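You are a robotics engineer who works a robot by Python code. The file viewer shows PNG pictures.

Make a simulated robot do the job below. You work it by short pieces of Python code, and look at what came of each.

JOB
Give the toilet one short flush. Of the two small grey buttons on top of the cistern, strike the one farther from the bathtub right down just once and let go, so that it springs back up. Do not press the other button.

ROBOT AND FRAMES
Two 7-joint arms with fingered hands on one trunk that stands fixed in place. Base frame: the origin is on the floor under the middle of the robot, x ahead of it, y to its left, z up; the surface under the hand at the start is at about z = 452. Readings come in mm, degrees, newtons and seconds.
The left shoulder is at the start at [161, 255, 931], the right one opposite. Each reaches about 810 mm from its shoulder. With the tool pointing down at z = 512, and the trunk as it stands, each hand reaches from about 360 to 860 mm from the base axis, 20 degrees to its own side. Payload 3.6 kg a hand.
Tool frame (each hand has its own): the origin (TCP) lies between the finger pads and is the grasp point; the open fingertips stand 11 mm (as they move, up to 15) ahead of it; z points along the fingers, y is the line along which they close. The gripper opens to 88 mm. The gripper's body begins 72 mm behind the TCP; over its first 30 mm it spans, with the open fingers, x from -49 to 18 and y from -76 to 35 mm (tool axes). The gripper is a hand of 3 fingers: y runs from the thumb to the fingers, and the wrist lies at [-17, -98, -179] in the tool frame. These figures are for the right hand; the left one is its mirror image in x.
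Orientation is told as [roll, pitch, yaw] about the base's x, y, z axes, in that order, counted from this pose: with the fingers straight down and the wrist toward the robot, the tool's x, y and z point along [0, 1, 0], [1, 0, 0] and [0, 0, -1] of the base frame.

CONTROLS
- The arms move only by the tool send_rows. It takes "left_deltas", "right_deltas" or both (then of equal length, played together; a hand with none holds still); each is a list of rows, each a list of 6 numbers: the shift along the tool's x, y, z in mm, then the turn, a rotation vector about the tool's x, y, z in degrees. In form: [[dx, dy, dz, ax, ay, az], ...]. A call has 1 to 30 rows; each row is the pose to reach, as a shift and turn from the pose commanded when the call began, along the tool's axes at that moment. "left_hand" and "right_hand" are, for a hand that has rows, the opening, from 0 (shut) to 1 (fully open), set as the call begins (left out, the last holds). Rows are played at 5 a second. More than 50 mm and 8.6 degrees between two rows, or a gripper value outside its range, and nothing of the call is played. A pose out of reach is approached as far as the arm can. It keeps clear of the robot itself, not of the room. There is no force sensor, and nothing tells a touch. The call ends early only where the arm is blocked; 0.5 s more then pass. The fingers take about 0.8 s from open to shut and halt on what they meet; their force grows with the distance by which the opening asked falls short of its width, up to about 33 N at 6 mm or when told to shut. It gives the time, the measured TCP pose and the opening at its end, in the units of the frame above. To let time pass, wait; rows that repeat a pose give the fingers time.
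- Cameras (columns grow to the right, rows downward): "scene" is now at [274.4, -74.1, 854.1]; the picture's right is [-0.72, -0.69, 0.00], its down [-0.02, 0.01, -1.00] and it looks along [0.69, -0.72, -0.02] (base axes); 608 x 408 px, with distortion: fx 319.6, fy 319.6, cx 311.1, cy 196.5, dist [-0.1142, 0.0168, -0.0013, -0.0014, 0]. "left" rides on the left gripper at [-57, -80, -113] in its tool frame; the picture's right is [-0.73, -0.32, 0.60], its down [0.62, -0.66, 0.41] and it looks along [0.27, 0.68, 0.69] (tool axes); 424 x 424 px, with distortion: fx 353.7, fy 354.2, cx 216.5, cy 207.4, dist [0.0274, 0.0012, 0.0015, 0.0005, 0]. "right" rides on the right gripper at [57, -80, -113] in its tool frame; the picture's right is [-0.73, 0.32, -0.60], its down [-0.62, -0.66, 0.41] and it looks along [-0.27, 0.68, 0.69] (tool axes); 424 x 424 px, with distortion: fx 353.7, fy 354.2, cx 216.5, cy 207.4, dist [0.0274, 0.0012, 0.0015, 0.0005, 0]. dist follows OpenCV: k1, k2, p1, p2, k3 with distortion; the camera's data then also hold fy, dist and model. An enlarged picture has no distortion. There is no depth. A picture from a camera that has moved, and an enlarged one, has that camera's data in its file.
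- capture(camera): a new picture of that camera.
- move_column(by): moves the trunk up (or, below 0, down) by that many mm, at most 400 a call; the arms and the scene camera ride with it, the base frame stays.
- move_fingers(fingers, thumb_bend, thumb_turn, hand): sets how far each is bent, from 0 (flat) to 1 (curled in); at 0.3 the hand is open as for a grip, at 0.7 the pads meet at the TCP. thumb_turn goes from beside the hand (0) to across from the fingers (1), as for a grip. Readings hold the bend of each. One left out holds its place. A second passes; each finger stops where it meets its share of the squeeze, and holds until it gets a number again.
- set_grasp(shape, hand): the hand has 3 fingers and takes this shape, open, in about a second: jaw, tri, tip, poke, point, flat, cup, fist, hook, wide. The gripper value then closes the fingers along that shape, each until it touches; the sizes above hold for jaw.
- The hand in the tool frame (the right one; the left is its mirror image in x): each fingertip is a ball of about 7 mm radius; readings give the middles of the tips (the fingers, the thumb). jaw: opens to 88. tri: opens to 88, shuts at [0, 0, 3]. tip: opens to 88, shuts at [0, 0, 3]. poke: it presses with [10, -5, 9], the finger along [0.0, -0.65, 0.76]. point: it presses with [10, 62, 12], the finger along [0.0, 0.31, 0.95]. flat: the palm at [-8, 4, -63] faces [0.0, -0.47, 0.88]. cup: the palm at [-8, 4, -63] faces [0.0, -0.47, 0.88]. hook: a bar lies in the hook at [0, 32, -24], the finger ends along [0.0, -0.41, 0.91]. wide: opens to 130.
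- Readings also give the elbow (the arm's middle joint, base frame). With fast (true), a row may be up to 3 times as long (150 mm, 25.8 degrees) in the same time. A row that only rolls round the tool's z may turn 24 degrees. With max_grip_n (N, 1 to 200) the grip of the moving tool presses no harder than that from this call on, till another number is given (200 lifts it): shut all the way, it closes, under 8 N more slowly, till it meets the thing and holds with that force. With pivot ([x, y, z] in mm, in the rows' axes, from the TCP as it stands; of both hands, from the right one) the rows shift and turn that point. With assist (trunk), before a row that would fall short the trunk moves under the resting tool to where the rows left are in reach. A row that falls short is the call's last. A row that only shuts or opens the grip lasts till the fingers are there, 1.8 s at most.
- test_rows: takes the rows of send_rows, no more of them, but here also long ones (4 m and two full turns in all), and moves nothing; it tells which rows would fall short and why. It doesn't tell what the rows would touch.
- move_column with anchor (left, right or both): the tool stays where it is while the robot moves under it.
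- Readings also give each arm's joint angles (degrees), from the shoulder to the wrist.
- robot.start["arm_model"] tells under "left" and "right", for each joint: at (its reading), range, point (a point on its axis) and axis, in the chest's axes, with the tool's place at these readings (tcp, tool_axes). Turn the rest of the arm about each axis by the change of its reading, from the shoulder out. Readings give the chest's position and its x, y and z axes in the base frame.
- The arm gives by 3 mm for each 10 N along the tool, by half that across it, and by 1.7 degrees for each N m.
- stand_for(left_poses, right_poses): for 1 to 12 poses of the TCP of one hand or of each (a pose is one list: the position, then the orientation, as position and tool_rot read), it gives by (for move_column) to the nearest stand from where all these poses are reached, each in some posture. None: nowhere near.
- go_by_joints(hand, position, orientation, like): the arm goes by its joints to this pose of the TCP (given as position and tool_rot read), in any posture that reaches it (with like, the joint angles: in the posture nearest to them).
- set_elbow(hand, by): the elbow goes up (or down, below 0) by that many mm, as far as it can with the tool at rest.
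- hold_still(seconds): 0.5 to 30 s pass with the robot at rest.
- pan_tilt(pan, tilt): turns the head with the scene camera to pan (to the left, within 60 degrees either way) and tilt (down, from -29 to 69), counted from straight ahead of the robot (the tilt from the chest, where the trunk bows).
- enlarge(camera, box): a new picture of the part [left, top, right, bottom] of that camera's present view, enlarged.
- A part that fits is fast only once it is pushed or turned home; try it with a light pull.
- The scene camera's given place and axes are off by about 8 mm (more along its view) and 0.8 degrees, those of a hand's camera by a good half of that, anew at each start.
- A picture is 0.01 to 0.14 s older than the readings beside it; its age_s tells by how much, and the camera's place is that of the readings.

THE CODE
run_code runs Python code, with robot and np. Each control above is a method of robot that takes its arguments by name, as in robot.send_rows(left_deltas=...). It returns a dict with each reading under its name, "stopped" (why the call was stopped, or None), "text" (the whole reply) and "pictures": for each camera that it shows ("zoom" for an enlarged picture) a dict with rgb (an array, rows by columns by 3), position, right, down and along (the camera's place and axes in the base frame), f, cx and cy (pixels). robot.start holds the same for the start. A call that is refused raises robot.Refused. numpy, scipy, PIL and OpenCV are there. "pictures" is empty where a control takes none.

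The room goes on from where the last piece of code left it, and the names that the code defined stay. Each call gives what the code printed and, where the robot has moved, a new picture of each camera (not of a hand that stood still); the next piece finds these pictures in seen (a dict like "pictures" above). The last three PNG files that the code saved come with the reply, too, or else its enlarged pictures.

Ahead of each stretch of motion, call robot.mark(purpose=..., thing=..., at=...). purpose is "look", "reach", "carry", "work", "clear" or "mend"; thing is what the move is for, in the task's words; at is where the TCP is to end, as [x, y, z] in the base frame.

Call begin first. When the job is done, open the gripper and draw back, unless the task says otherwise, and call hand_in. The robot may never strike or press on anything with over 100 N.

Request:
begin()

```text
The code runs in /workdir/runs/start0.
time_s: 0.0
left_position: [476.3, -1.5, 1159.5]
left_tool_rot: [0.1, 0.1, -0.1]
left_width: 87.8
left_shape: jaw
left_bend: [0.3, 0.3, 0.97]
left_fingertips: [[-9.9, 51.3, 2.4], [9.9, 51.4, 3.5], [0.0, -51.0, 1.3]]
left_joint angles: [160.0, 4.4, -67.6, 72.2, 94.2, -115.4, 70.9]
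left_elbow: [358.8, 250.4, 1173.9]
right_position: [363.8, -426.4, 987.8]
right_tool_rot: [0.0, 0.0, 0.0]
right_width: 87.7
right_shape: jaw
right_bend: [0.3, 0.3, 0.97]
right_fingertips: [[9.3, 52.0, 3.0], [-9.9, 51.4, 2.9], [0.1, -50.9, 0.6]]
right_joint angles: [4.9, 84.2, 84.0, 127.5, 106.5, -115.6, 35.7]
right_elbow: [159.6, -570.5, 928.1]
trunk travel left (down, up): [-80.0, 678.0]
chest position: [146.9, -0.9, 937.3]
chest axes: [[0.9283, 0.0005, -0.3718], [0.0, 1.0, 0.0014], [0.3718, -0.0013, 0.9283]]
head pan, tilt: [-46.3, 1.1]
at 0 s; pictures: scene, right, left
```

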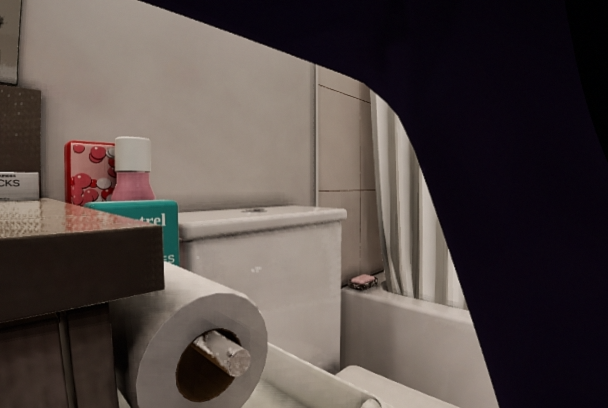

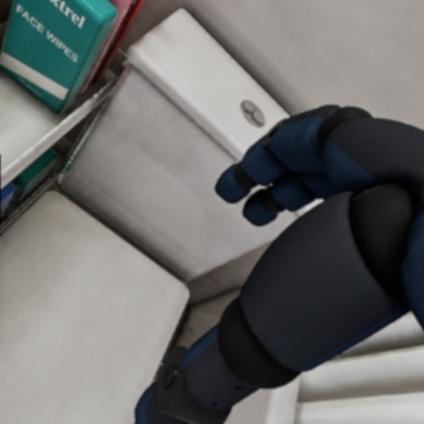

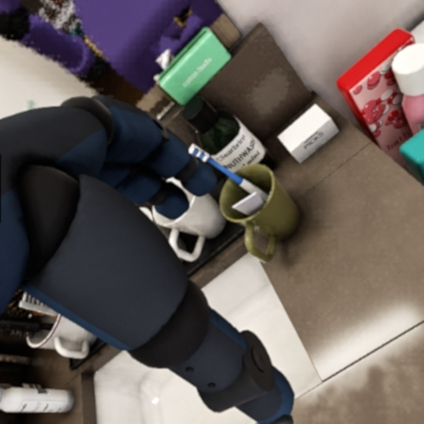

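```python
from PIL import Image
import json
print(robot.start.keys())
for k,v in robot.start['pictures'].items():
    print(k,{a:(b if a!='rgb' else b.shape) for a,b in v.items()})
print(robot.start['arm_model'])
z1=robot.enlarge(camera='scene',box=[205,180,305,247])['pictures']['zoom']
z2=robot.enlarge(camera='right',box=[215,75,290,150])['pictures']['zoom']
for z in (z1,z2): print({a:(b if a!='rgb' else b.shape) for a,b in z.items()})
```

```text
dict_keys(['stopped', 'text', 'time_s', 'left_position', 'left_tool_rot', 'left_width', 'left_shape', 'left_bend', 'left_fingertips', 'left_joint angles', 'left_elbow', 'right_position', 'right_tool_rot', 'right_width', 'right_shape', 'right_bend', 'right_fingertips', 'right_joint angles', 'right_elbow', 'trunk travel left (down, up)', 'chest position', 'chest axes', 'head pan, tilt', 'pictures', 'arm_model'])
scene {'position': array([274.4, -74.1, 854.1]), 'right': array([-0.7233, -0.6906,  0.0021]), 'down': array([-0.0171,  0.0149, -0.9997]), 'along': array([ 0.6903, -0.7231, -0.0226]), 'f': 319.6, 'cx': 311.1, 'cy': 196.5, 'fy': 319.6, 'dist': array([-0.1142,  0.0168, -0.0013, -0.0014,  0.    ]), 'model': 'radial', 'age_s': 0.015, 'rgb': (408, 608, 3)}
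right {'position': array([ 285.9, -368.4, 1098.3]), 'right': array([ 0.3203, -0.7339,  0.599 ]), 'down': array([-0.6646, -0.6247, -0.41  ]), 'along': array([ 0.6751, -0.2668, -0.6878]), 'f': 353.7, 'cx': 216.5, 'cy': 207.4, 'fy': 354.2, 'dist': array([0.0274, 0.0012, 0.0015, 0.0005, 0.    ]), 'model': 'radial', 'age_s': 0.04, 'rgb': (424, 424, 3)}
left {'position': array([ 397.2,  -59. , 1272.2]), 'right': array([-0.3185, -0.7332, -0.6007]), 'down': array([-0.6658,  0.6242, -0.4089]), 'along': array([ 0.6747,  0.2697, -0.687 ]), 'f': 353.7, 'cx': 216.5, 'cy': 207.4, 'fy': 354.2, 'dist': array([0.0274, 0.0012, 0.0015, 0.0005, 0.    ]), 'model': 'radial', 'age_s': 0.03, 'rgb': (424, 424, 3)}
{'left': {'at': [160.05, 4.44, -67.59, 72.17, 94.24, -115.42, 70.88], 'range': [[-66.0, 170.0], [-23.0, 147.0], [-147.0, 147.0], [2.0, 144.0], [-164.0, 164.0], [-115.0, 115.0], [-172.0, 172.0]], 'point': [[16.0, 187.8, -0.3], [16.0, 255.9, -0.4], [47.5, 263.2, 87.4], [111.2, 253.5, 298.1], [103.6, 185.3, 366.2], [61.3, 18.2, 459.2], [108.4, 18.2, 430.9]], 'axis': [[-0.0005, -1.0, 0.0013], [-0.9414, 0.0009, 0.3373], [-0.3364, -0.0785, -0.9385], [0.8801, -0.3808, -0.2836], [0.2161, 0.8531, -0.4749], [-0.4867, -0.3276, -0.8098], [-0.8572, 0.0007, 0.5149]], 'slides': [False, False, False, False, False, False, False], 'tcp': [219.0, 1.3, 330.0], 'tool_axes': [[0.0006, 1.0, -0.0004], [0.9271, -0.0004, 0.3747], [0.3747, -0.0006, -0.9271]]}, 'right': {'at': [4.94, 84.24, 83.98, 127.54, 106.52, -115.62, 35.67], 'range': [[-66.0, 170.0], [-23.0, 147.0], [-147.0, 147.0], [2.0, 144.0], [-164.0, 164.0], [-115.0, 115.0], [-172.0, 172.0]], 'point': [[15.8, -185.3, 0.2], [15.8, -253.3, 0.2], [16.6, -346.5, -9.0], [18.9, -566.7, -1.5], [19.9, -542.8, 92.1], [21.3, -439.3, 258.4], [68.4, -439.4, 230.1]],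 'axis': [[-0.0005, -1.0, 0.0013], [-0.9959, 0.0004, -0.0902], [0.0085, -0.9951, -0.0986], [-0.9998, -0.01, 0.0142], [0.0068, 0.5283, 0.849], [0.2996, -0.8111, 0.5023], [0.8573, -0.0021, -0.5149]], 'slides': [False, False, False, False, False, False, False], 'tcp': [179.1, -423.0, 129.1], 'tool_axes': [[0.0007, 1.0, -0.003], [0.9271, 0.0004, 0.3748], [0.3748, -0.003, -0.9271]]}}
{'position': array([274.4, -74.1, 854.1]), 'right': array([-0.7233, -0.6906,  0.0021]), 'down': array([-0.0171,  0.0149, -0.9997]), 'along': array([ 0.6903, -0.7231, -0.0226]), 'f': 1912.3, 'cx': 644.3, 'cy': 100.9, 'age_s': 0.015, 'rgb': (410, 608, 3)}
{'position': array([ 285.9, -368.4, 1098.3]), 'right': array([ 0.3203, -0.7339,  0.599 ]), 'down': array([-0.6646, -0.6247, -0.41  ]), 'along': array([ 0.6751, -0.2668, -0.6878]), 'f': 2002.3, 'cx': 8.7, 'cy': 747.4, 'age_s': 0.04, 'rgb': (424, 424, 3)}
at 0 s; pictures: 002_zoom.png, 003_zoom.png
```

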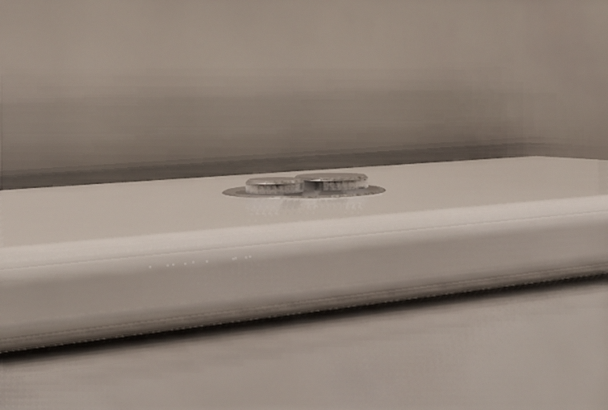

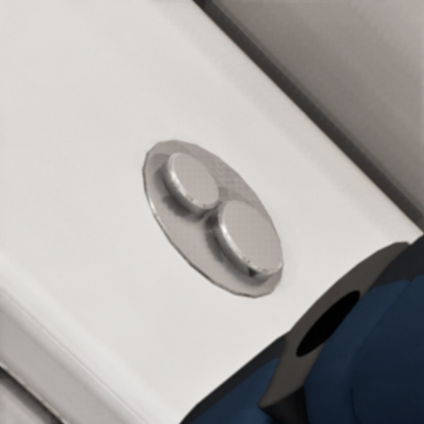

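```python
import cv2
def ray(p,u,v):
    if 'dist' in p and p.get('dist') is not None:
        K=np.array([[p['f'],0,p['cx']],[0,p.get('fy',p['f']),p['cy']],[0,0,1]])
        x,y=cv2.undistortPoints(np.array([[[u,v]]],float),K,np.array(p['dist'],float))[0,0]
    else:
        x=(u-p['cx'])/p['f'];y=(v-p['cy'])/p['f']
    d=np.array(p['along'])+x*np.array(p['right'])+y*np.array(p['down'])
    return np.array(p['position'],float),d/np.linalg.norm(d)
def tri(*rs):
    A=np.zeros((3,3));b=np.zeros(3)
    for o,d in rs:
        M=np.eye(3)-np.outer(d,d);A+=M;b+=M@o
    x=np.linalg.solve(A,b)
    return x.round(1),[round(float(np.linalg.norm(np.cross(x-o,d))),1) for o,d in rs]
def onz(r,z):
    o,d=r; return (o+d*(z-o[2])/d[2]).round(1)
def proj(p,X):
    X=np.array(X,float)-p['position']
    c=np.array([X@p['right'],X@p['down'],X@p['along']])
    if 'dist' in p:
        K=np.array([[p['f'],0,p['cx']],[0,p.get('fy',p['f']),p['cy']],[0,0,1]])
        return cv2.projectPoints(c[None],np.zeros(3),np.zeros(3),K,np.array(p['dist'],float))[0][0,0].round(1)
    return np.array([p['cx']+p['f']*c[0]/c[2],p['cy']+p['f']*c[1]/c[2]]).round(1)
print('small',tri(ray(z1,273,181),ray(z2,193,179)))
print('big',tri(ray(z1,331,177),ray(z2,250,235)))
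S=robot.start['pictures']['scene'];R0=robot.start['pictures']['right'];L0=robot.start['pictures']['left']
for n,p in (('s',S),('r',R0),('l',L0)):
    Image.fromarray(p['rgb']).resize((p['rgb'].shape[1]*2,p['rgb'].shape[0]*2),Image.LANCZOS).save(n+'0.png')
```

```text
small (array([ 800. , -453.7,  808. ]), [7.4, 7.4])
big (array([ 799. , -476.7,  808.5]), [7.3, 7.3])
at 0 s; pictures: s0.png, r0.png, l0.png
```

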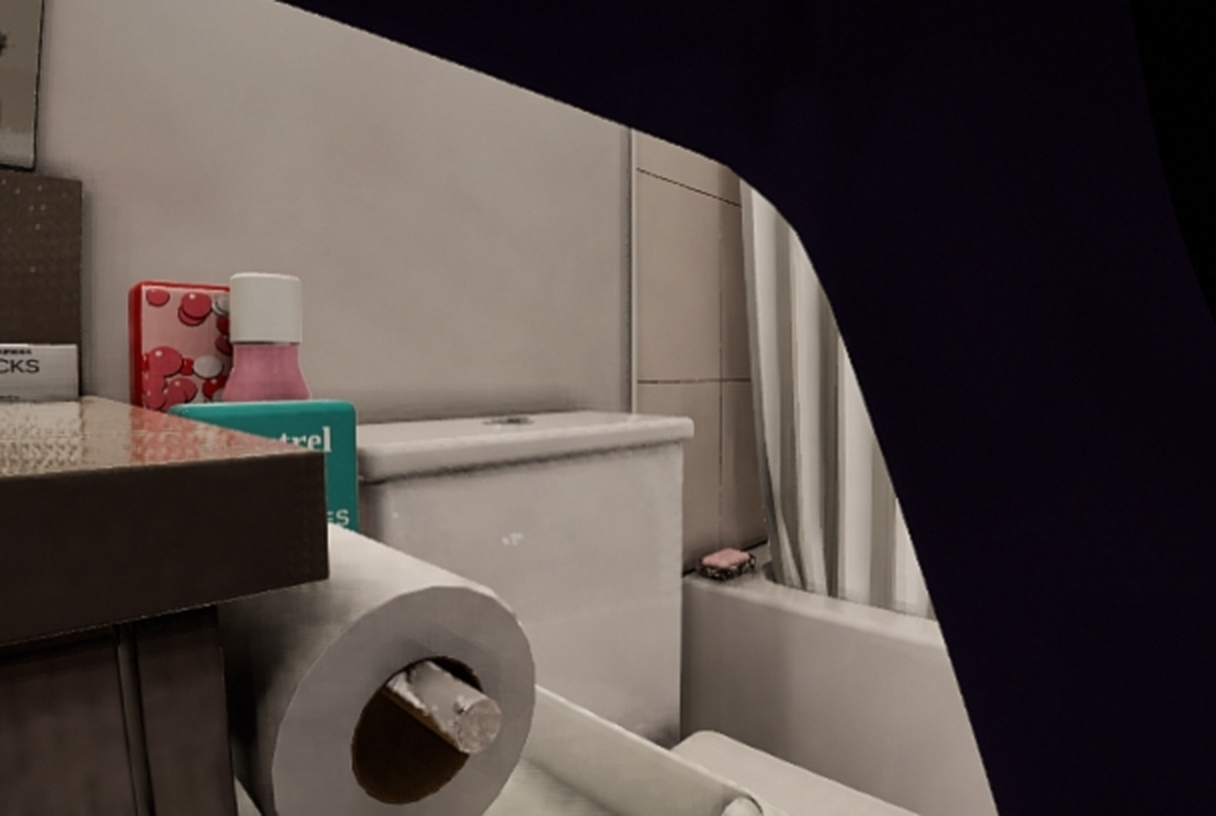

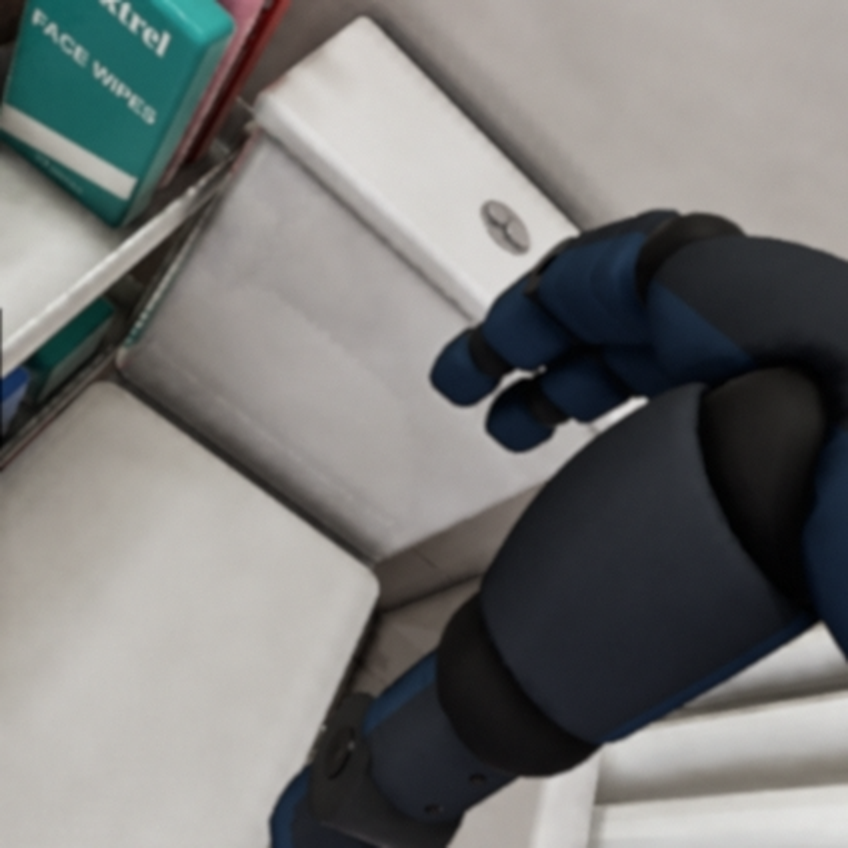

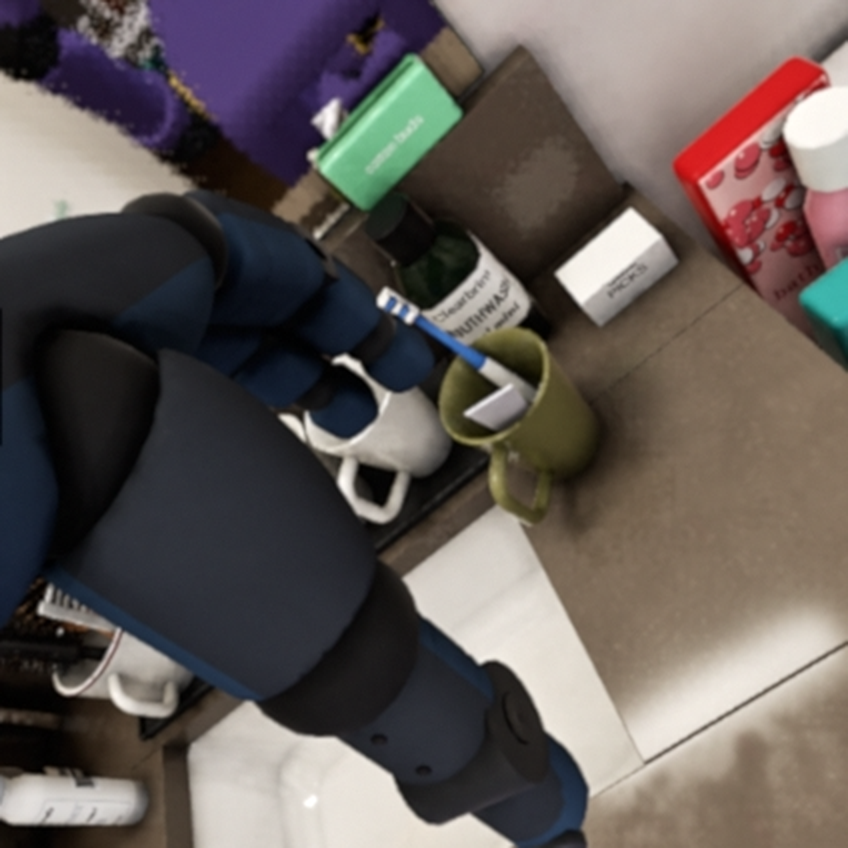

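```python
from scipy.spatial.transform import Rotation as Rot
R_0=np.array([[0,1,0],[1,0,0],[0,0,-1]],float).T
def Rm(rpy): return Rot.from_euler('xyz',rpy,degrees=True).as_matrix()@R_0
for n,uv in (('back-left',(364/2,16/2)),('front-left',(256/2,97/2)),('back mid',(575/2,228/2)),('front mid',(490/2,305/2))):
    print(n,onz(ray(R0,*uv),803))
print('wipes top corner',tri(ray(R0,236/2,25/2),ray(S,355/2,404/2)))
print('red top',tri(ray(L0,808/2,58/2),ray(S,232/2,284/2)))
def rows_to(p0,r0,way):
    # way: list of (pos, R) in base
    out=[]
    for p,R in way:
        out.append(list(r0.T@(np.array(p)-p0))+list(Rot.from_matrix(r0.T@R).as_rotvec(degrees=True)))
    return [[float(x) for x in r] for r in out]
p0=np.array(robot.start['right_position']);r0=Rm(robot.start['right_tool_rot'])
B=np.array([800,-454,808.])
for name,tip,rpys in (('point',[10,62,12],([0,0,0],[0,8,0],[0,0,-15],[0,10,-15])),('poke',[10,-5,9],([0,-30,0],[0,-35,-15]))):
    for rpy in rpys:
        R=Rm(rpy)
        way=[(B+[0,0,h]-R@np.array(tip),R) for h in (60,-15)]
        t=robot.test_rows(right_deltas=rows_to(p0,r0,way))
        print(name,rpy,way[-1][0].round(),t['text'])
```

```text
back-left [ 866.6 -280.4  803. ]
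front-left [ 688.8 -280.4  803. ]
back mid [ 872.8 -528.4  803. ]
front mid [ 698.  -485.8  803. ]
wipes top corner (array([ 684. , -251.3,  835.9]), [1.7, 1.7])
red top (array([ 763. , -218.4,  925.3]), [23.7, 23.7])
point [0, 0, 0] [ 738. -464.  805.] every row is in reach
right fingertips at the last pose, as now bent (base frame): [[788.0, -452.0, 802.0], [788.0, -472.0, 802.0], [686.0, -462.0, 804.0]]
point [0, 8, 0] [ 740. -464.  814.] every row is in reach
right fingertips at the last pose, as now bent (base frame): [[790.0, -452.0, 804.0], [790.0, -472.0, 804.0], [689.0, -462.0, 820.0]]
point [0, 0, -15] [ 738. -448.  805.] every row is in reach
right fingertips at the last pose, as now bent (base frame): [[789.0, -450.0, 802.0], [784.0, -469.0, 802.0], [688.0, -433.0, 804.0]]
point [0, 10, -15] [ 740. -448.  816.] every row is in reach
right fingertips at the last pose, as now bent (base frame): [[790.0, -450.0, 804.0], [785.0, -469.0, 804.0], [691.0, -434.0, 824.0]]
poke [0, -30, 0] [ 800. -464.  803.] every row is in reach
right fingertips at the last pose, as now bent (base frame): [[845.0, -452.0, 827.0], [845.0, -472.0, 827.0], [755.0, -462.0, 777.0]]
poke [0, -35, -15] [ 796. -463.  803.] every row is in reach
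right fingertips at the last pose, as now bent (base frame): [[840.0, -463.0, 830.0], [835.0, -483.0, 831.0], [756.0, -451.0, 774.0]]
at 0 s; pictures: scene
```

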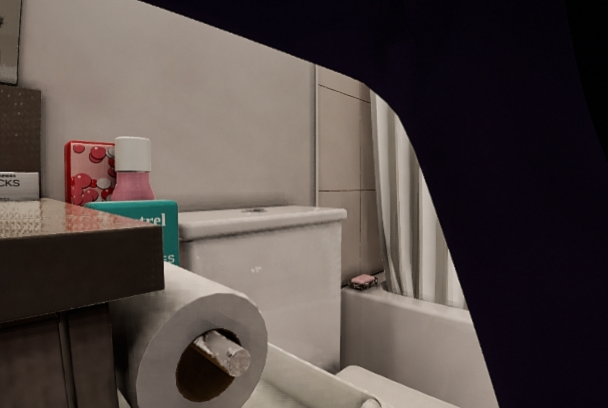

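```python
from scipy.spatial.transform import Slerp
TIP=np.array([10,62,12.])
Rp=Rm([0,8,0])
def path(p0,r0,p1,r1,n,lift=0):
    sl=Slerp([0,1],Rot.from_matrix([r0,r1]))
    way=[]
    for i in range(1,n+1):
        t=i/n; s=0.5*t+0.5*(3*t*t-2*t**3)
        way.append((p0+(p1-p0)*s+np.array([0,0,lift*4*s*(1-s)]),sl(s).as_matrix()))
    return way
goal=B+[-25,0,65]-Rp@TIP
robot.mark(purpose='reach',thing='the flush button farther from the bathtub',at=[float(x) for x in goal.round()])
g=robot.set_grasp(shape='point',hand='right');print(g['text'])
way=path(p0,r0,goal,Rp,11,lift=15)
rows=rows_to(p0,r0,way)
t=robot.test_rows(right_deltas=rows);print(t['text'])
if 'every row is in reach' in t['text']:
    m=robot.send_rows(right_deltas=rows);print(m['text'])
    cp,cR=goal.copy(),Rp.copy()
```

```text
time_s: 1.6
left_position: [476.2, -1.3, 1159.3]
left_tool_rot: [0.2, 0.1, -0.1]
left_width: 87.8
left_shape: jaw
left_bend: [0.3, 0.3, 0.97]
left_fingertips: [[-9.9, 51.3, 2.4], [9.9, 51.4, 3.5], [0.0, -51.0, 1.3]]
left_joint angles: [160.0, 4.5, -67.6, 72.2, 94.3, -115.5, 70.9]
left_elbow: [358.8, 250.4, 1173.9]
right_position: [363.9, -426.3, 987.4]
right_tool_rot: [0.0, 0.0, 0.0]
right_width: 82.5
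right_shape: point
right_bend: [0.56, 0.93, 0.56]
right_fingertips: [[9.2, 18.7, 7.2], [-10.3, 19.0, 8.0], [20.2, 26.5, -20.3]]
right_joint angles: [4.9, 84.2, 83.9, 127.6, 106.5, -115.6, 35.7]
right_elbow: [163.9, -569.6, 928.8]
trunk travel left (down, up): [-80.0, 678.0]
chest position: [146.9, -0.9, 937.3]
chest axes: [[0.9283, 0.0005, -0.3718], [0.0, 1.0, 0.0014], [0.3718, -0.0013, 0.9283]]
head pan, tilt: [-46.3, 1.1]
every row is in reach
right fingertips at the last pose, as now bent (base frame): [[732.0, -452.0, 883.0], [732.0, -472.0, 883.0], [743.0, -442.0, 910.0]]
time_s: 5.1
left_position: [476.2, -1.3, 1159.3]
left_tool_rot: [0.2, 0.1, -0.1]
left_width: 87.8
left_shape: jaw
left_bend: [0.3, 0.3, 0.97]
left_fingertips: [[-9.9, 51.3, 2.4], [9.9, 51.4, 3.5], [0.0, -51.0, 1.3]]
left_joint angles: [160.2, 4.4, -67.5, 72.2, 94.3, -115.6, 70.9]
left_elbow: [358.8, 250.4, 1173.9]
right_position: [715.2, -463.5, 894.5]
right_tool_rot: [0.1, 7.9, 0.2]
right_width: 82.5
right_shape: point
right_bend: [0.61, 0.93, 0.58]
right_fingertips: [[10.1, 14.9, 7.0], [-10.0, 15.4, 6.9], [19.7, 23.2, -21.0]]
right_joint angles: [-35.9, 129.5, 62.5, 59.5, 105.2, -69.7, 5.7]
right_elbow: [352.2, -478.3, 1037.0]
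right joints allow a turn about the tool's z of: [70.0, -30.0]
trunk travel left (down, up): [-80.0, 678.0]
chest position: [146.8, -1.6, 936.7]
chest axes: [[0.9278, 0.0005, -0.3732], [-0.0001, 1.0, 0.0012], [0.3732, -0.0011, 0.9278]]
head pan, tilt: [-46.3, 1.1]
at 5 s; pictures: scene, right
```

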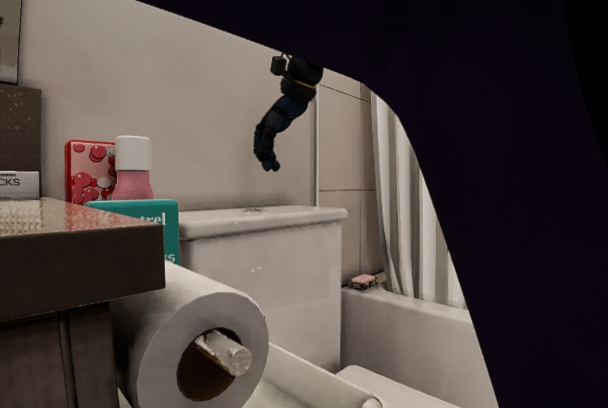

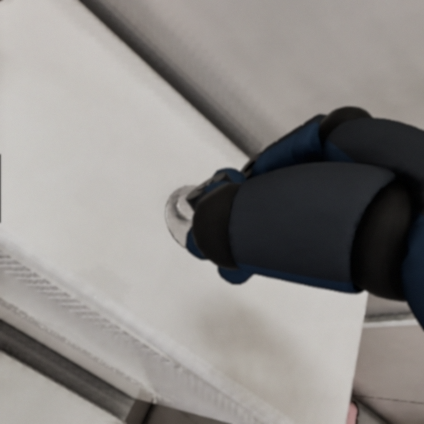

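```python
za=robot.enlarge(camera='scene',box=[215,90,335,230])['pictures']['zoom']
zb=robot.enlarge(camera='right',box=[150,140,300,290])['pictures']['zoom']
S1=seen['scene'];R1=seen['right']
print(proj(R1,B), proj(zb,B))
P=np.array(m['right_position']);Rr=Rm(m['right_tool_rot'])
for t in m['right_fingertips']:
    X=P+Rr@np.array(t);print(X.round(1),proj(za,X),proj(zb,X))
```

```text
[187.8 193.3] [106.9 150.9]
[ 729.  -453.3  885.5] [306.8 240.5] [141.2 288.4]
[ 729.5 -473.4  885.5] [329.9 241.8] [234.1 359.1]
[ 741.  -443.7  912.1] [283.1 198.9] [222.9 137.9]
at 5 s; pictures: 015_zoom.png, 016_zoom.png
```

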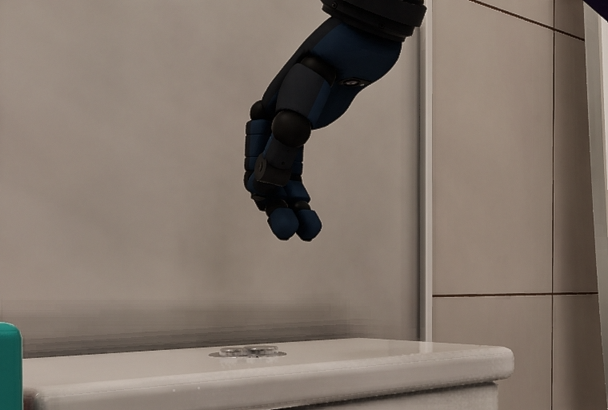

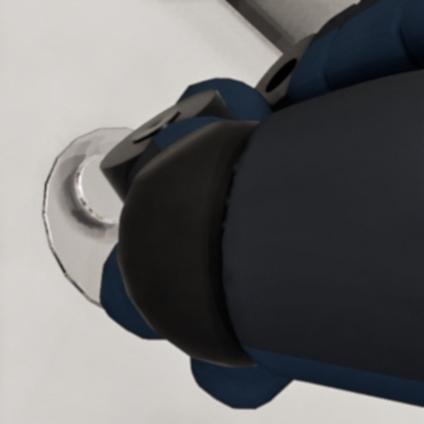

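```python
robot.mark(purpose='mend',thing='the finger shape for the flush button',at=[float(x) for x in goal.round()])
m=robot.move_fingers(fingers=0.45,thumb_bend=0.18,thumb_turn=1.0,hand='right');print(m['text'])
zc=robot.enlarge(camera='right',box=[150,160,260,270])['pictures']['zoom']
zd=robot.enlarge(camera='scene',box=[205,150,307,230])['pictures']['zoom']
```

```text
time_s: 6.3
left_position: [476.2, -1.3, 1159.3]
left_tool_rot: [0.2, 0.1, -0.1]
left_width: 87.8
left_shape: jaw
left_bend: [0.3, 0.3, 0.97]
left_fingertips: [[-9.9, 51.3, 2.4], [9.9, 51.4, 3.5], [0.0, -51.0, 1.3]]
left_joint angles: [160.2, 4.4, -67.5, 72.2, 94.3, -115.6, 70.9]
left_elbow: [358.8, 250.4, 1173.9]
right_position: [715.2, -463.4, 894.2]
right_tool_rot: [0.1, 8.0, 0.2]
right_width: 78.7
right_shape: fingers
right_bend: [0.45, 0.23, 0.92]
right_fingertips: [[9.8, 35.3, 3.3], [-9.6, 34.8, 2.7], [7.1, -59.4, -2.3]]
right_joint angles: [-35.9, 129.5, 62.5, 59.5, 105.2, -69.7, 5.6]
right_elbow: [352.2, -478.3, 1037.0]
trunk travel left (down, up): [-80.0, 678.0]
chest position: [146.8, -1.7, 936.7]
chest axes: [[0.9278, 0.0005, -0.3732], [0.0, 1.0, 0.0012], [0.3732, -0.0011, 0.9278]]
head pan, tilt: [-46.3, 1.1]
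at 6 s; pictures: scene, right, 018_zoom.png, 019_zoom.png
```

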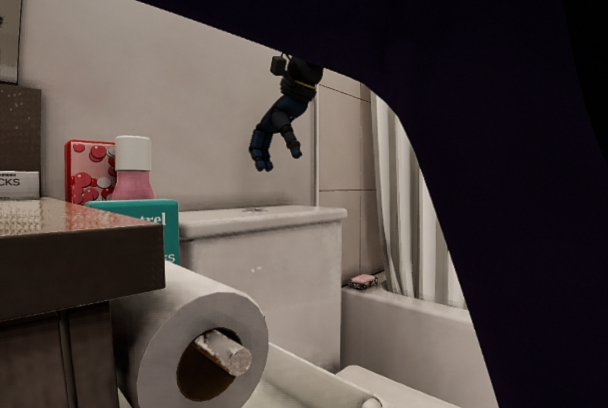

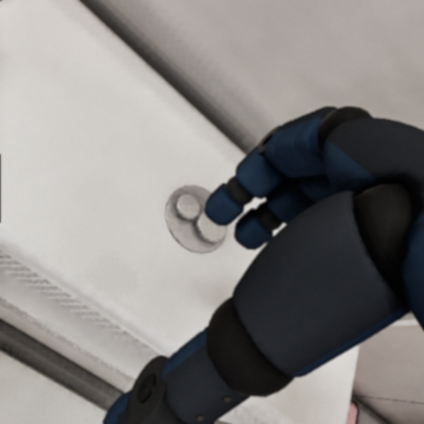

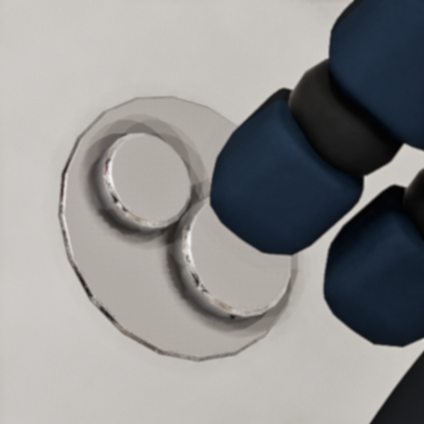

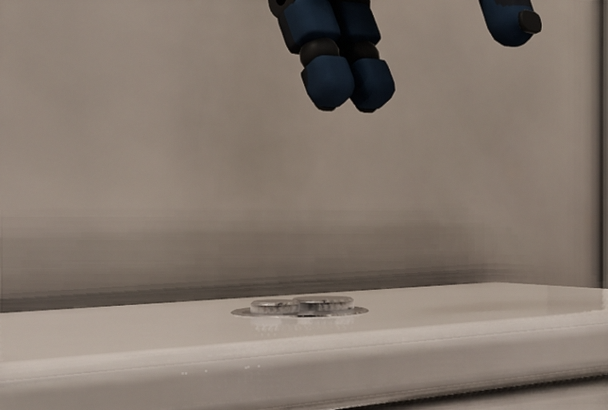

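```python
P=np.array(m['right_position']);Rr=Rm(m['right_tool_rot'])
for t in m['right_fingertips']:
    X=P+Rr@np.array(t);print(X.round(1),proj(zd,X),proj(zc,X))
print('small hand-hand',tri(ray(z2,193,179),ray(zc,149,179)))
print('big hand-hand',tri(ray(z2,250,235),ray(zc,241,252)))
print('small hand-scene',tri(ray(zd,274,301),ray(zc,149,179)))
print('big hand-scene',tri(ray(zd,323,298),ray(zc,241,252)))
print(zc['f'],zd['f'],zc['position'],zd['position'])
from PIL import ImageDraw
def draw(z,pts,name,s=2):
    im=Image.fromarray(z['rgb']).resize((z['rgb'].shape[1]*s,z['rgb'].shape[0]*s),Image.LANCZOS);d=ImageDraw.Draw(im)
    for X,r in pts:
        u,v=(proj(z,X)+0.5)*s; dep=(np.array(X)-z['position'])@z['along']; rr=z['f']*r/dep*s
        d.ellipse([u-rr,v-rr,u+rr,v+rr],outline=(255,0,0));d.point([u,v],fill=(255,255,0))
    im.save(name)
tips=[(P+Rr@np.array(t),7) for t in m['right_fingertips']]
draw(zc,tips,'a.png');draw(zd,tips,'b.png')
```

```text
[ 749.7 -453.5  886. ] [368.3 111.9] [268.  187.6]
[ 749.3 -472.9  886.7] [409.1 112.3] [380.6 282.8]
[ 656.7 -456.5  904.8] [551.2  46.1] [ -52.4 1017.3]
small hand-hand (array([ 792.9, -458.9,  805.5]), [1.4, 1.4])
big hand-hand (array([ 793.3, -482. ,  805.6]), [1.5, 1.5])
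small hand-scene (array([ 794.3, -452.5,  812.2]), [8.1, 8.1])
big hand-scene (array([ 793.8, -475.3,  813. ]), [7.6, 7.6])
1364.4 1614.7 [ 651.8 -406.9 1017.1] [275.3 -74.  853.4]
at 6 s; pictures: a.png, b.png
```

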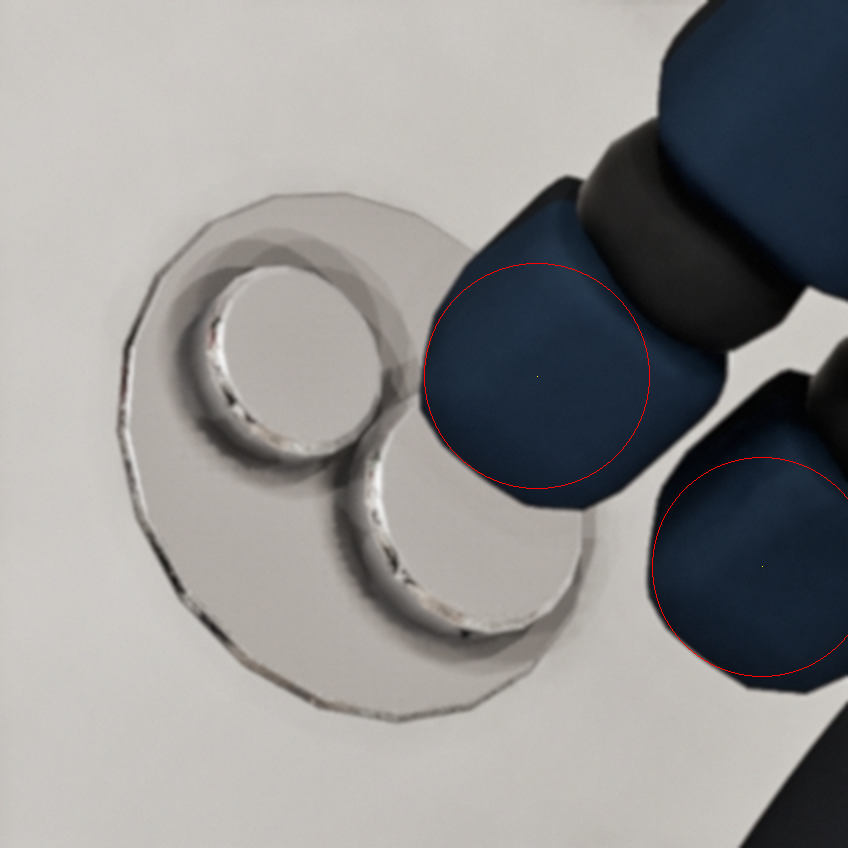

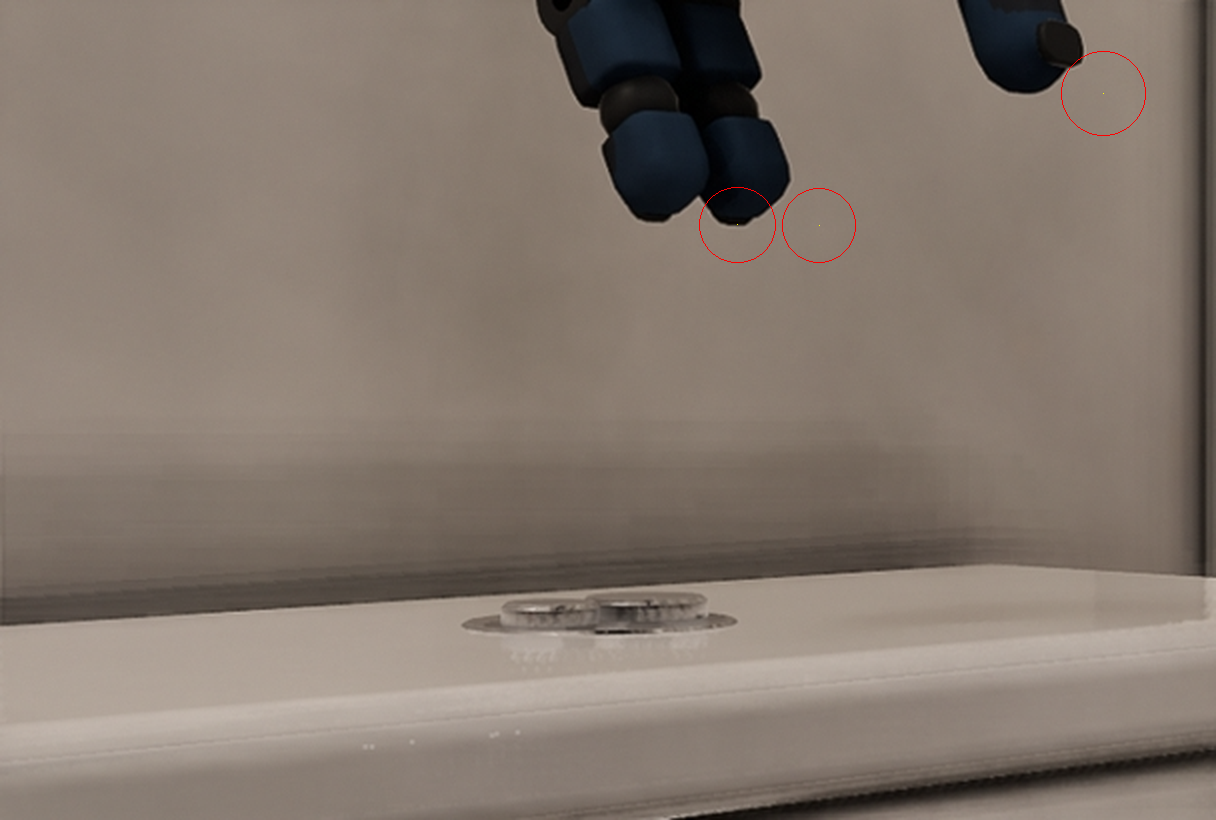

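```python
for n,a,b in (('small',(274,302),(149,179)),('big',(323,299),(241,252))):
    print(n,tri(ray(zd,a[0]+40.5,a[1]+20),ray(zc,b[0]-4,b[1]-4)))
    print(n,tri(ray(zd,a[0]+40.5,a[1]+20),ray(zc,b[0],b[1])))
B=np.array([793,-456,804.])
FT=np.array(m['right_fingertips'][1]);FI=np.array(m['right_fingertips'][0])
for rpy in ([25,4,0],[25,0,0],[22,8,0]):
    Rq=Rm(rpy)
    way=[(B+[0,2,7+h]-Rq@FT,Rq) for h in (25,-12)]
    print(rpy,(Rq@(FI-FT)).round(1),(Rq@(np.array(m['right_fingertips'][2])-FT)).round(1),robot.test_rows(right_deltas=rows_to(cp,cR,way))['text'])
```

```text
small (array([ 792.7, -459.9,  805.2]), [0.8, 0.8])
small (array([ 793.1, -460.6,  805.1]), [0.4, 0.4])
big (array([ 792.9, -483.7,  805.2]), [1.5, 1.5])
big (array([ 793.2, -484.5,  805.1]), [1.0, 1.0])
[25, 4, 0] [ 1.  17.8  7.6] [-93.2  13.   18.1] every row is in reach
right fingertips at the last pose, as now bent (base frame): [[793.0, -434.0, 807.0], [793.0, -453.0, 799.0], [700.0, -440.0, 817.0]]
[25, 0, 0] [ 0.5 17.8  7.7] [-94.2  13.   11.6] every row is in reach
right fingertips at the last pose, as now bent (base frame): [[793.0, -434.0, 807.0], [793.0, -453.0, 799.0], [699.0, -440.0, 810.0]]
[22, 8, 0] [ 1.4 18.2  6.6] [-91.8  13.6  23.9] every row is in reach
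right fingertips at the last pose, as now bent (base frame): [[794.0, -434.0, 806.0], [792.0, -453.0, 799.0], [701.0, -440.0, 823.0]]
at 6 s; pictures: scene
```

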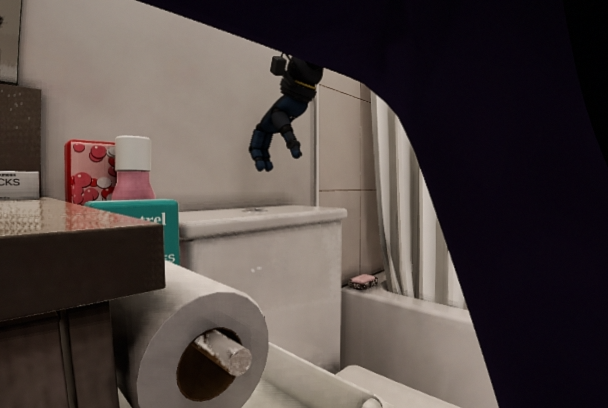

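```python
B=np.array([793,-459.8,805.2])
Rq=Rm([22,6,0])
hover=B+[0,3,7+12]-Rq@FT
robot.mark(purpose='reach',thing='the flush button farther from the bathtub',at=[float(x) for x in hover.round()])
way=path(cp,cR,hover,Rq,7,lift=8)
m=robot.send_rows(right_deltas=rows_to(cp,cR,way));print(m['text'])
cp,cR=hover.copy(),Rq.copy()
P=np.array(m['right_position']);Rr=Rm(m['right_tool_rot'])
tips=[(P+Rr@np.array(t),7) for t in m['right_fingertips']];print(tips)
u,v=proj(m['pictures']['right'],B);print(u,v)
ze=robot.enlarge(camera='right',box=[int(u-70),int(v-70),int(u+70),int(v+70)])['pictures']['zoom']
zf=robot.enlarge(camera='scene',box=[205,165,307,233])['pictures']['zoom']
print(proj(ze,B),proj(ze,B+[0,-23.5,0]))
```

```text
time_s: 8.9
left_position: [476.2, -1.3, 1159.4]
left_tool_rot: [0.2, 0.1, -0.1]
left_width: 87.8
left_shape: jaw
left_bend: [0.3, 0.3, 0.97]
left_fingertips: [[-9.9, 51.3, 2.4], [9.9, 51.4, 3.5], [0.0, -51.0, 1.3]]
left_joint angles: [160.2, 4.4, -67.5, 72.2, 94.3, -115.6, 71.0]
left_elbow: [358.8, 250.4, 1173.9]
right_position: [758.7, -447.8, 833.7]
right_tool_rot: [21.9, 6.1, 0.1]
right_width: 79.8
right_shape: fingers
right_bend: [0.45, 0.11, 0.98]
right_fingertips: [[9.8, 35.3, 3.3], [-9.6, 34.8, 2.7], [-0.7, -59.4, -2.2]]
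right_joint angles: [-53.7, 134.2, 72.9, 38.7, 125.5, -65.2, -4.5]
right_elbow: [390.9, -459.5, 980.8]
right joints allow a turn about the tool's z of: [50.0, -10.0]
trunk travel left (down, up): [-80.0, 678.0]
chest position: [146.9, -1.7, 936.7]
chest axes: [[0.9277, 0.0005, -0.3733], [0.0, 1.0, 0.0013], [0.3733, -0.0012, 0.9277]]
head pan, tilt: [-46.3, 1.1]
[(array([ 793.845117  , -437.41498944,  830.53893893]), 7), (array([ 792.66999091, -455.64088418,  823.95062809]), 7), (array([ 699.82814733, -449.37281161,  841.78215485]), 7)]
Traceback (most recent call last):
  File "code9", line 11, in <module>
    u,v=proj(m['pictures']['right'],B);print(u,v)
             ~~~~~~~~~~~~~^^^^^^^^^
KeyError: 'right'
at 9 s; pictures: scene, right
```

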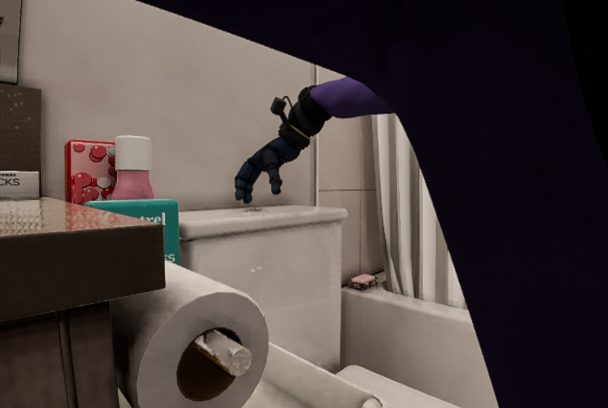

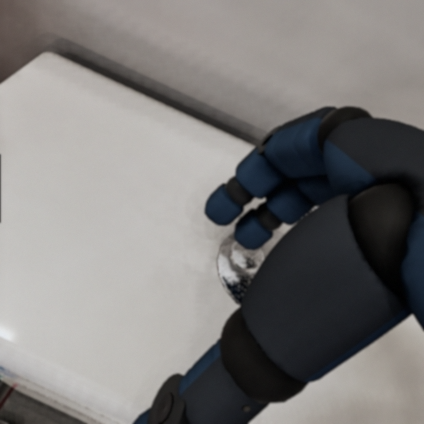

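```python
ze=robot.enlarge(camera='right',box=[195,205,295,305])['pictures']['zoom']
zf=robot.enlarge(camera='scene',box=[205,165,307,233])['pictures']['zoom']
print(proj(ze,B),proj(ze,B+[0,-23.5,0]))
def draw2(z,name,off=(0,0),s=2):
    im=Image.fromarray(z['rgb']).resize((z['rgb'].shape[1]*s,z['rgb'].shape[0]*s),Image.LANCZOS);d=ImageDraw.Draw(im)
    for C,r in ((B,9),(B+[0,-23.5,0],13)):
        for a in np.arange(0,360,15):
            u,v=(proj(z,C+r*np.array([np.cos(np.radians(a)),np.sin(np.radians(a)),0]))+off+0.5)*s
            d.ellipse([u-1.5,v-1.5,u+1.5,v+1.5],fill=(0,255,0))
    for X,r in tips:
        u,v=(proj(z,X)+off+0.5)*s; dep=(np.array(X)-z['position'])@z['along']; rr=z['f']*r/dep*s
        d.ellipse([u-rr,v-rr,u+rr,v+rr],outline=(255,0,0))
    im.save(name)
draw2(ze,'a.png');draw2(zf,'b.png',off=np.array([-40.5,-20])*zf['f']/zd['f'])
```

```text
[226.9 213. ] [396.  292.5]
at 9 s; pictures: a.png, b.png
```

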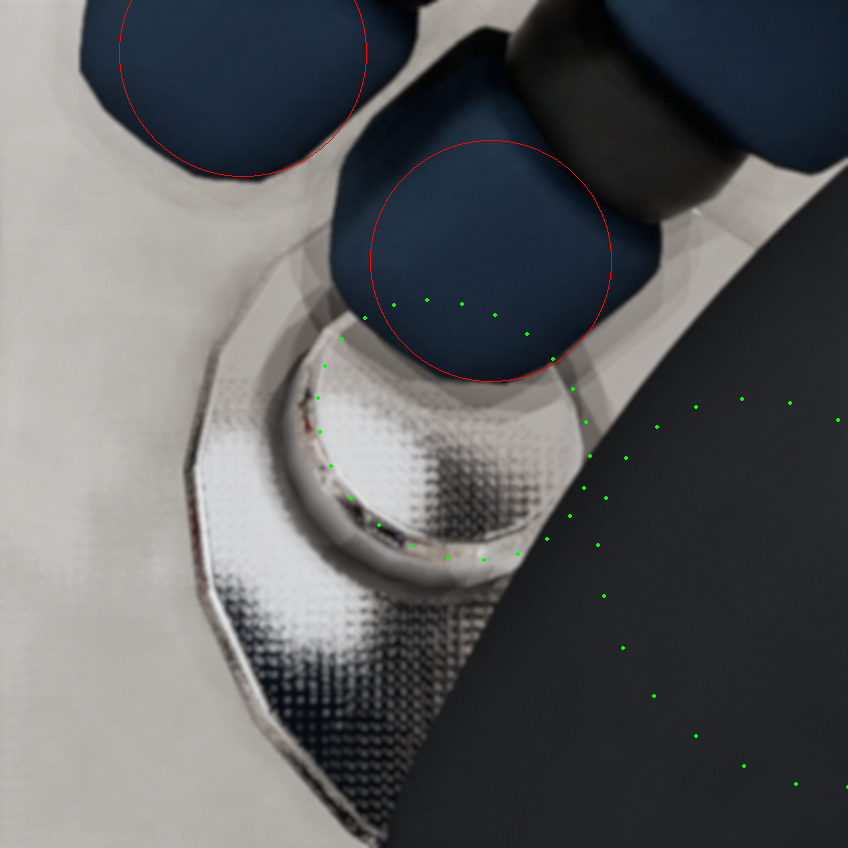

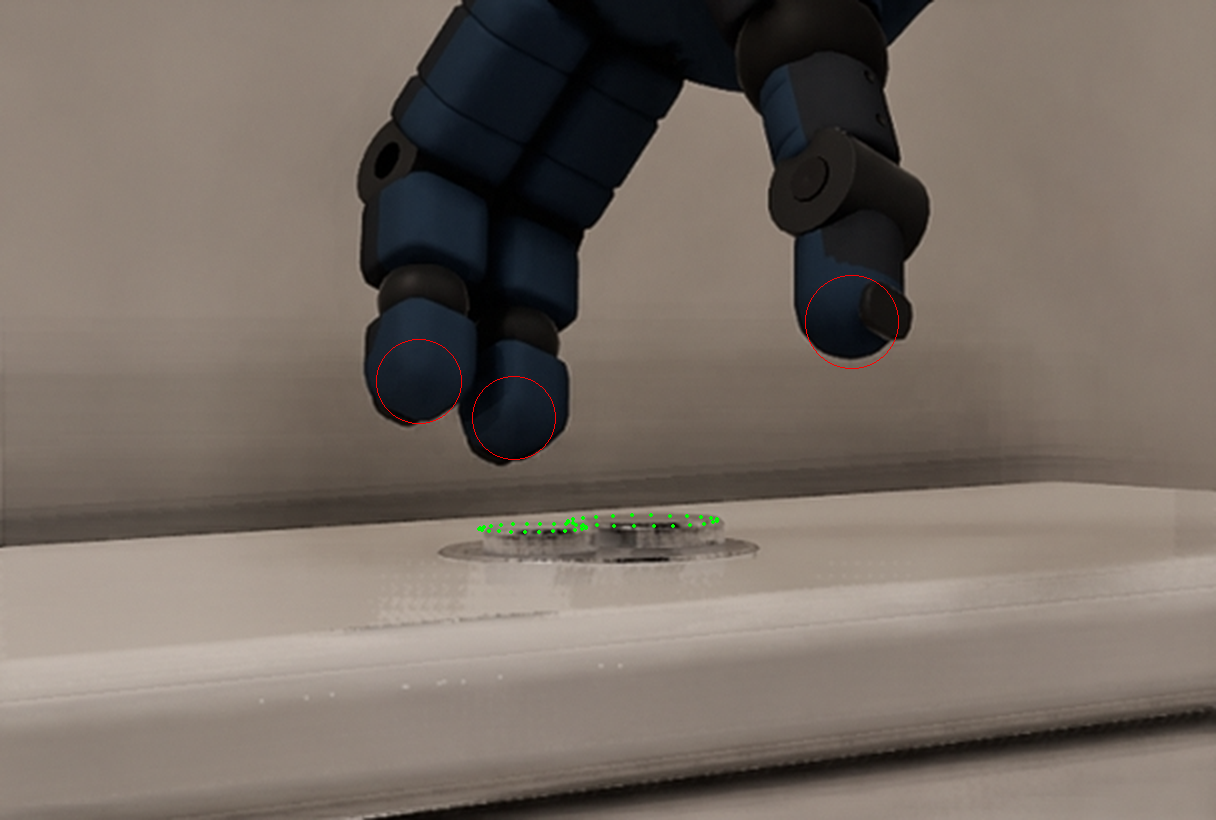

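```python
def tipz(m):
    P=np.array(m['right_position']);Rr=Rm(m['right_tool_rot'])
    return [(P+Rr@np.array(t)).round(1) for t in m['right_fingertips']]
base=hover+[-0.7,-2.0,-12]   # TCP at first touch
bot=base+[0,0,-10.5]
robot.mark(purpose='work',thing='the flush button farther from the bathtub',at=[float(x) for x in bot.round()])
way=[(base+[0,0,h],Rq) for h in (5,-1,-6.5,-10.5)]
md=robot.send_rows(right_deltas=rows_to(cp,cR,way));cp=bot.copy()
log=[(md['time_s'],md['stopped'],md['right_position'],tipz(md))]
depth=B[2]+7-tipz(md)[1][2]; give=md['right_position'][2]-bot[2]
if md['stopped'] is None and (depth<3.0 or give<2.0):
    b2=bot+[0,0,-4]
    md=robot.send_rows(right_deltas=rows_to(cp,cR,[(b2,Rq)]));cp=b2
    log.append((md['time_s'],md['stopped'],md['right_position'],tipz(md)))
if md['stopped'] is not None: cp=np.array(md['right_position'])
zg=robot.enlarge(camera='scene',box=[205,165,307,233])['pictures']['zoom']
up=base+[-12,0,45]
robot.mark(purpose='clear',thing='the flush button farther from the bathtub',at=[float(x) for x in up.round()])
way=[(base+[0,0,4],Rq),(base+[-2,0,24],Rq),(up,Rq)]
m=robot.send_rows(right_deltas=rows_to(cp,cR,way));cp=up.copy()
print(bot,log,depth,give);print(md['text']);print(m['time_s'],m['stopped'],m['right_position'])
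zh=robot.enlarge(camera='scene',box=[205,165,307,233])['pictures']['zoom']
for n,z in (('down',zg),('after',zh)):
    Image.fromarray(z['rgb']).crop((170,160,430,320)).resize((1040,640),Image.LANCZOS).save(n+'.png')
```

```text
[ 758.32822192 -450.9104728   811.40379587] [(10.2, None, [759.0, -448.8, 819.8], [array([ 792.7, -439.2,  817. ]), array([ 791.9, -457. ,  810.6]), array([ 700. , -450.3,  826.7])]), (10.9, None, [759.1, -449.1, 820.2], [array([ 793.1, -438.5,  817.9]), array([ 792.4, -456.9,  810.6]), array([ 700. , -450.5,  826.5])])] 1.6000000000000227 8.396204129115404
time_s: 10.9
left_position: [475.4, -0.8, 1158.9]
left_tool_rot: [0.1, 0.1, -0.1]
left_width: 87.8
left_shape: jaw
left_bend: [0.3, 0.3, 0.97]
left_fingertips: [[-9.9, 51.3, 2.4], [9.9, 51.4, 3.5], [0.0, -51.0, 1.3]]
left_joint angles: [159.9, 4.4, -67.7, 72.1, 94.2, -115.4, 70.8]
left_elbow: [363.7, 252.5, 1173.1]
right_position: [759.1, -449.1, 820.2]
right_tool_rot: [22.1, 4.4, -0.1]
right_width: 79.8
right_shape: fingers
right_bend: [0.45, 0.11, 0.98]
right_fingertips: [[10.0, 34.1, 3.7], [-9.8, 34.0, 3.6], [-0.7, -59.4, -2.2]]
right_joint angles: [-55.8, 133.0, 73.4, 40.2, 126.0, -61.8, -5.6]
right_elbow: [390.3, -467.4, 970.3]
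right joints allow a turn about the tool's z of: [60.0, -10.0]
trunk travel left (down, up): [-80.0, 678.0]
chest position: [144.6, 0.3, 936.9]
chest axes: [[0.9289, -0.0001, -0.3703], [0.0001, 1.0, 0.0], [0.3703, 0.0, 0.9289]]
head pan, tilt: [-46.3, 1.1]
12.0 None [745.8, -449.3, 868.5]
at 12 s; pictures: scene, right, down.png, after.png
```

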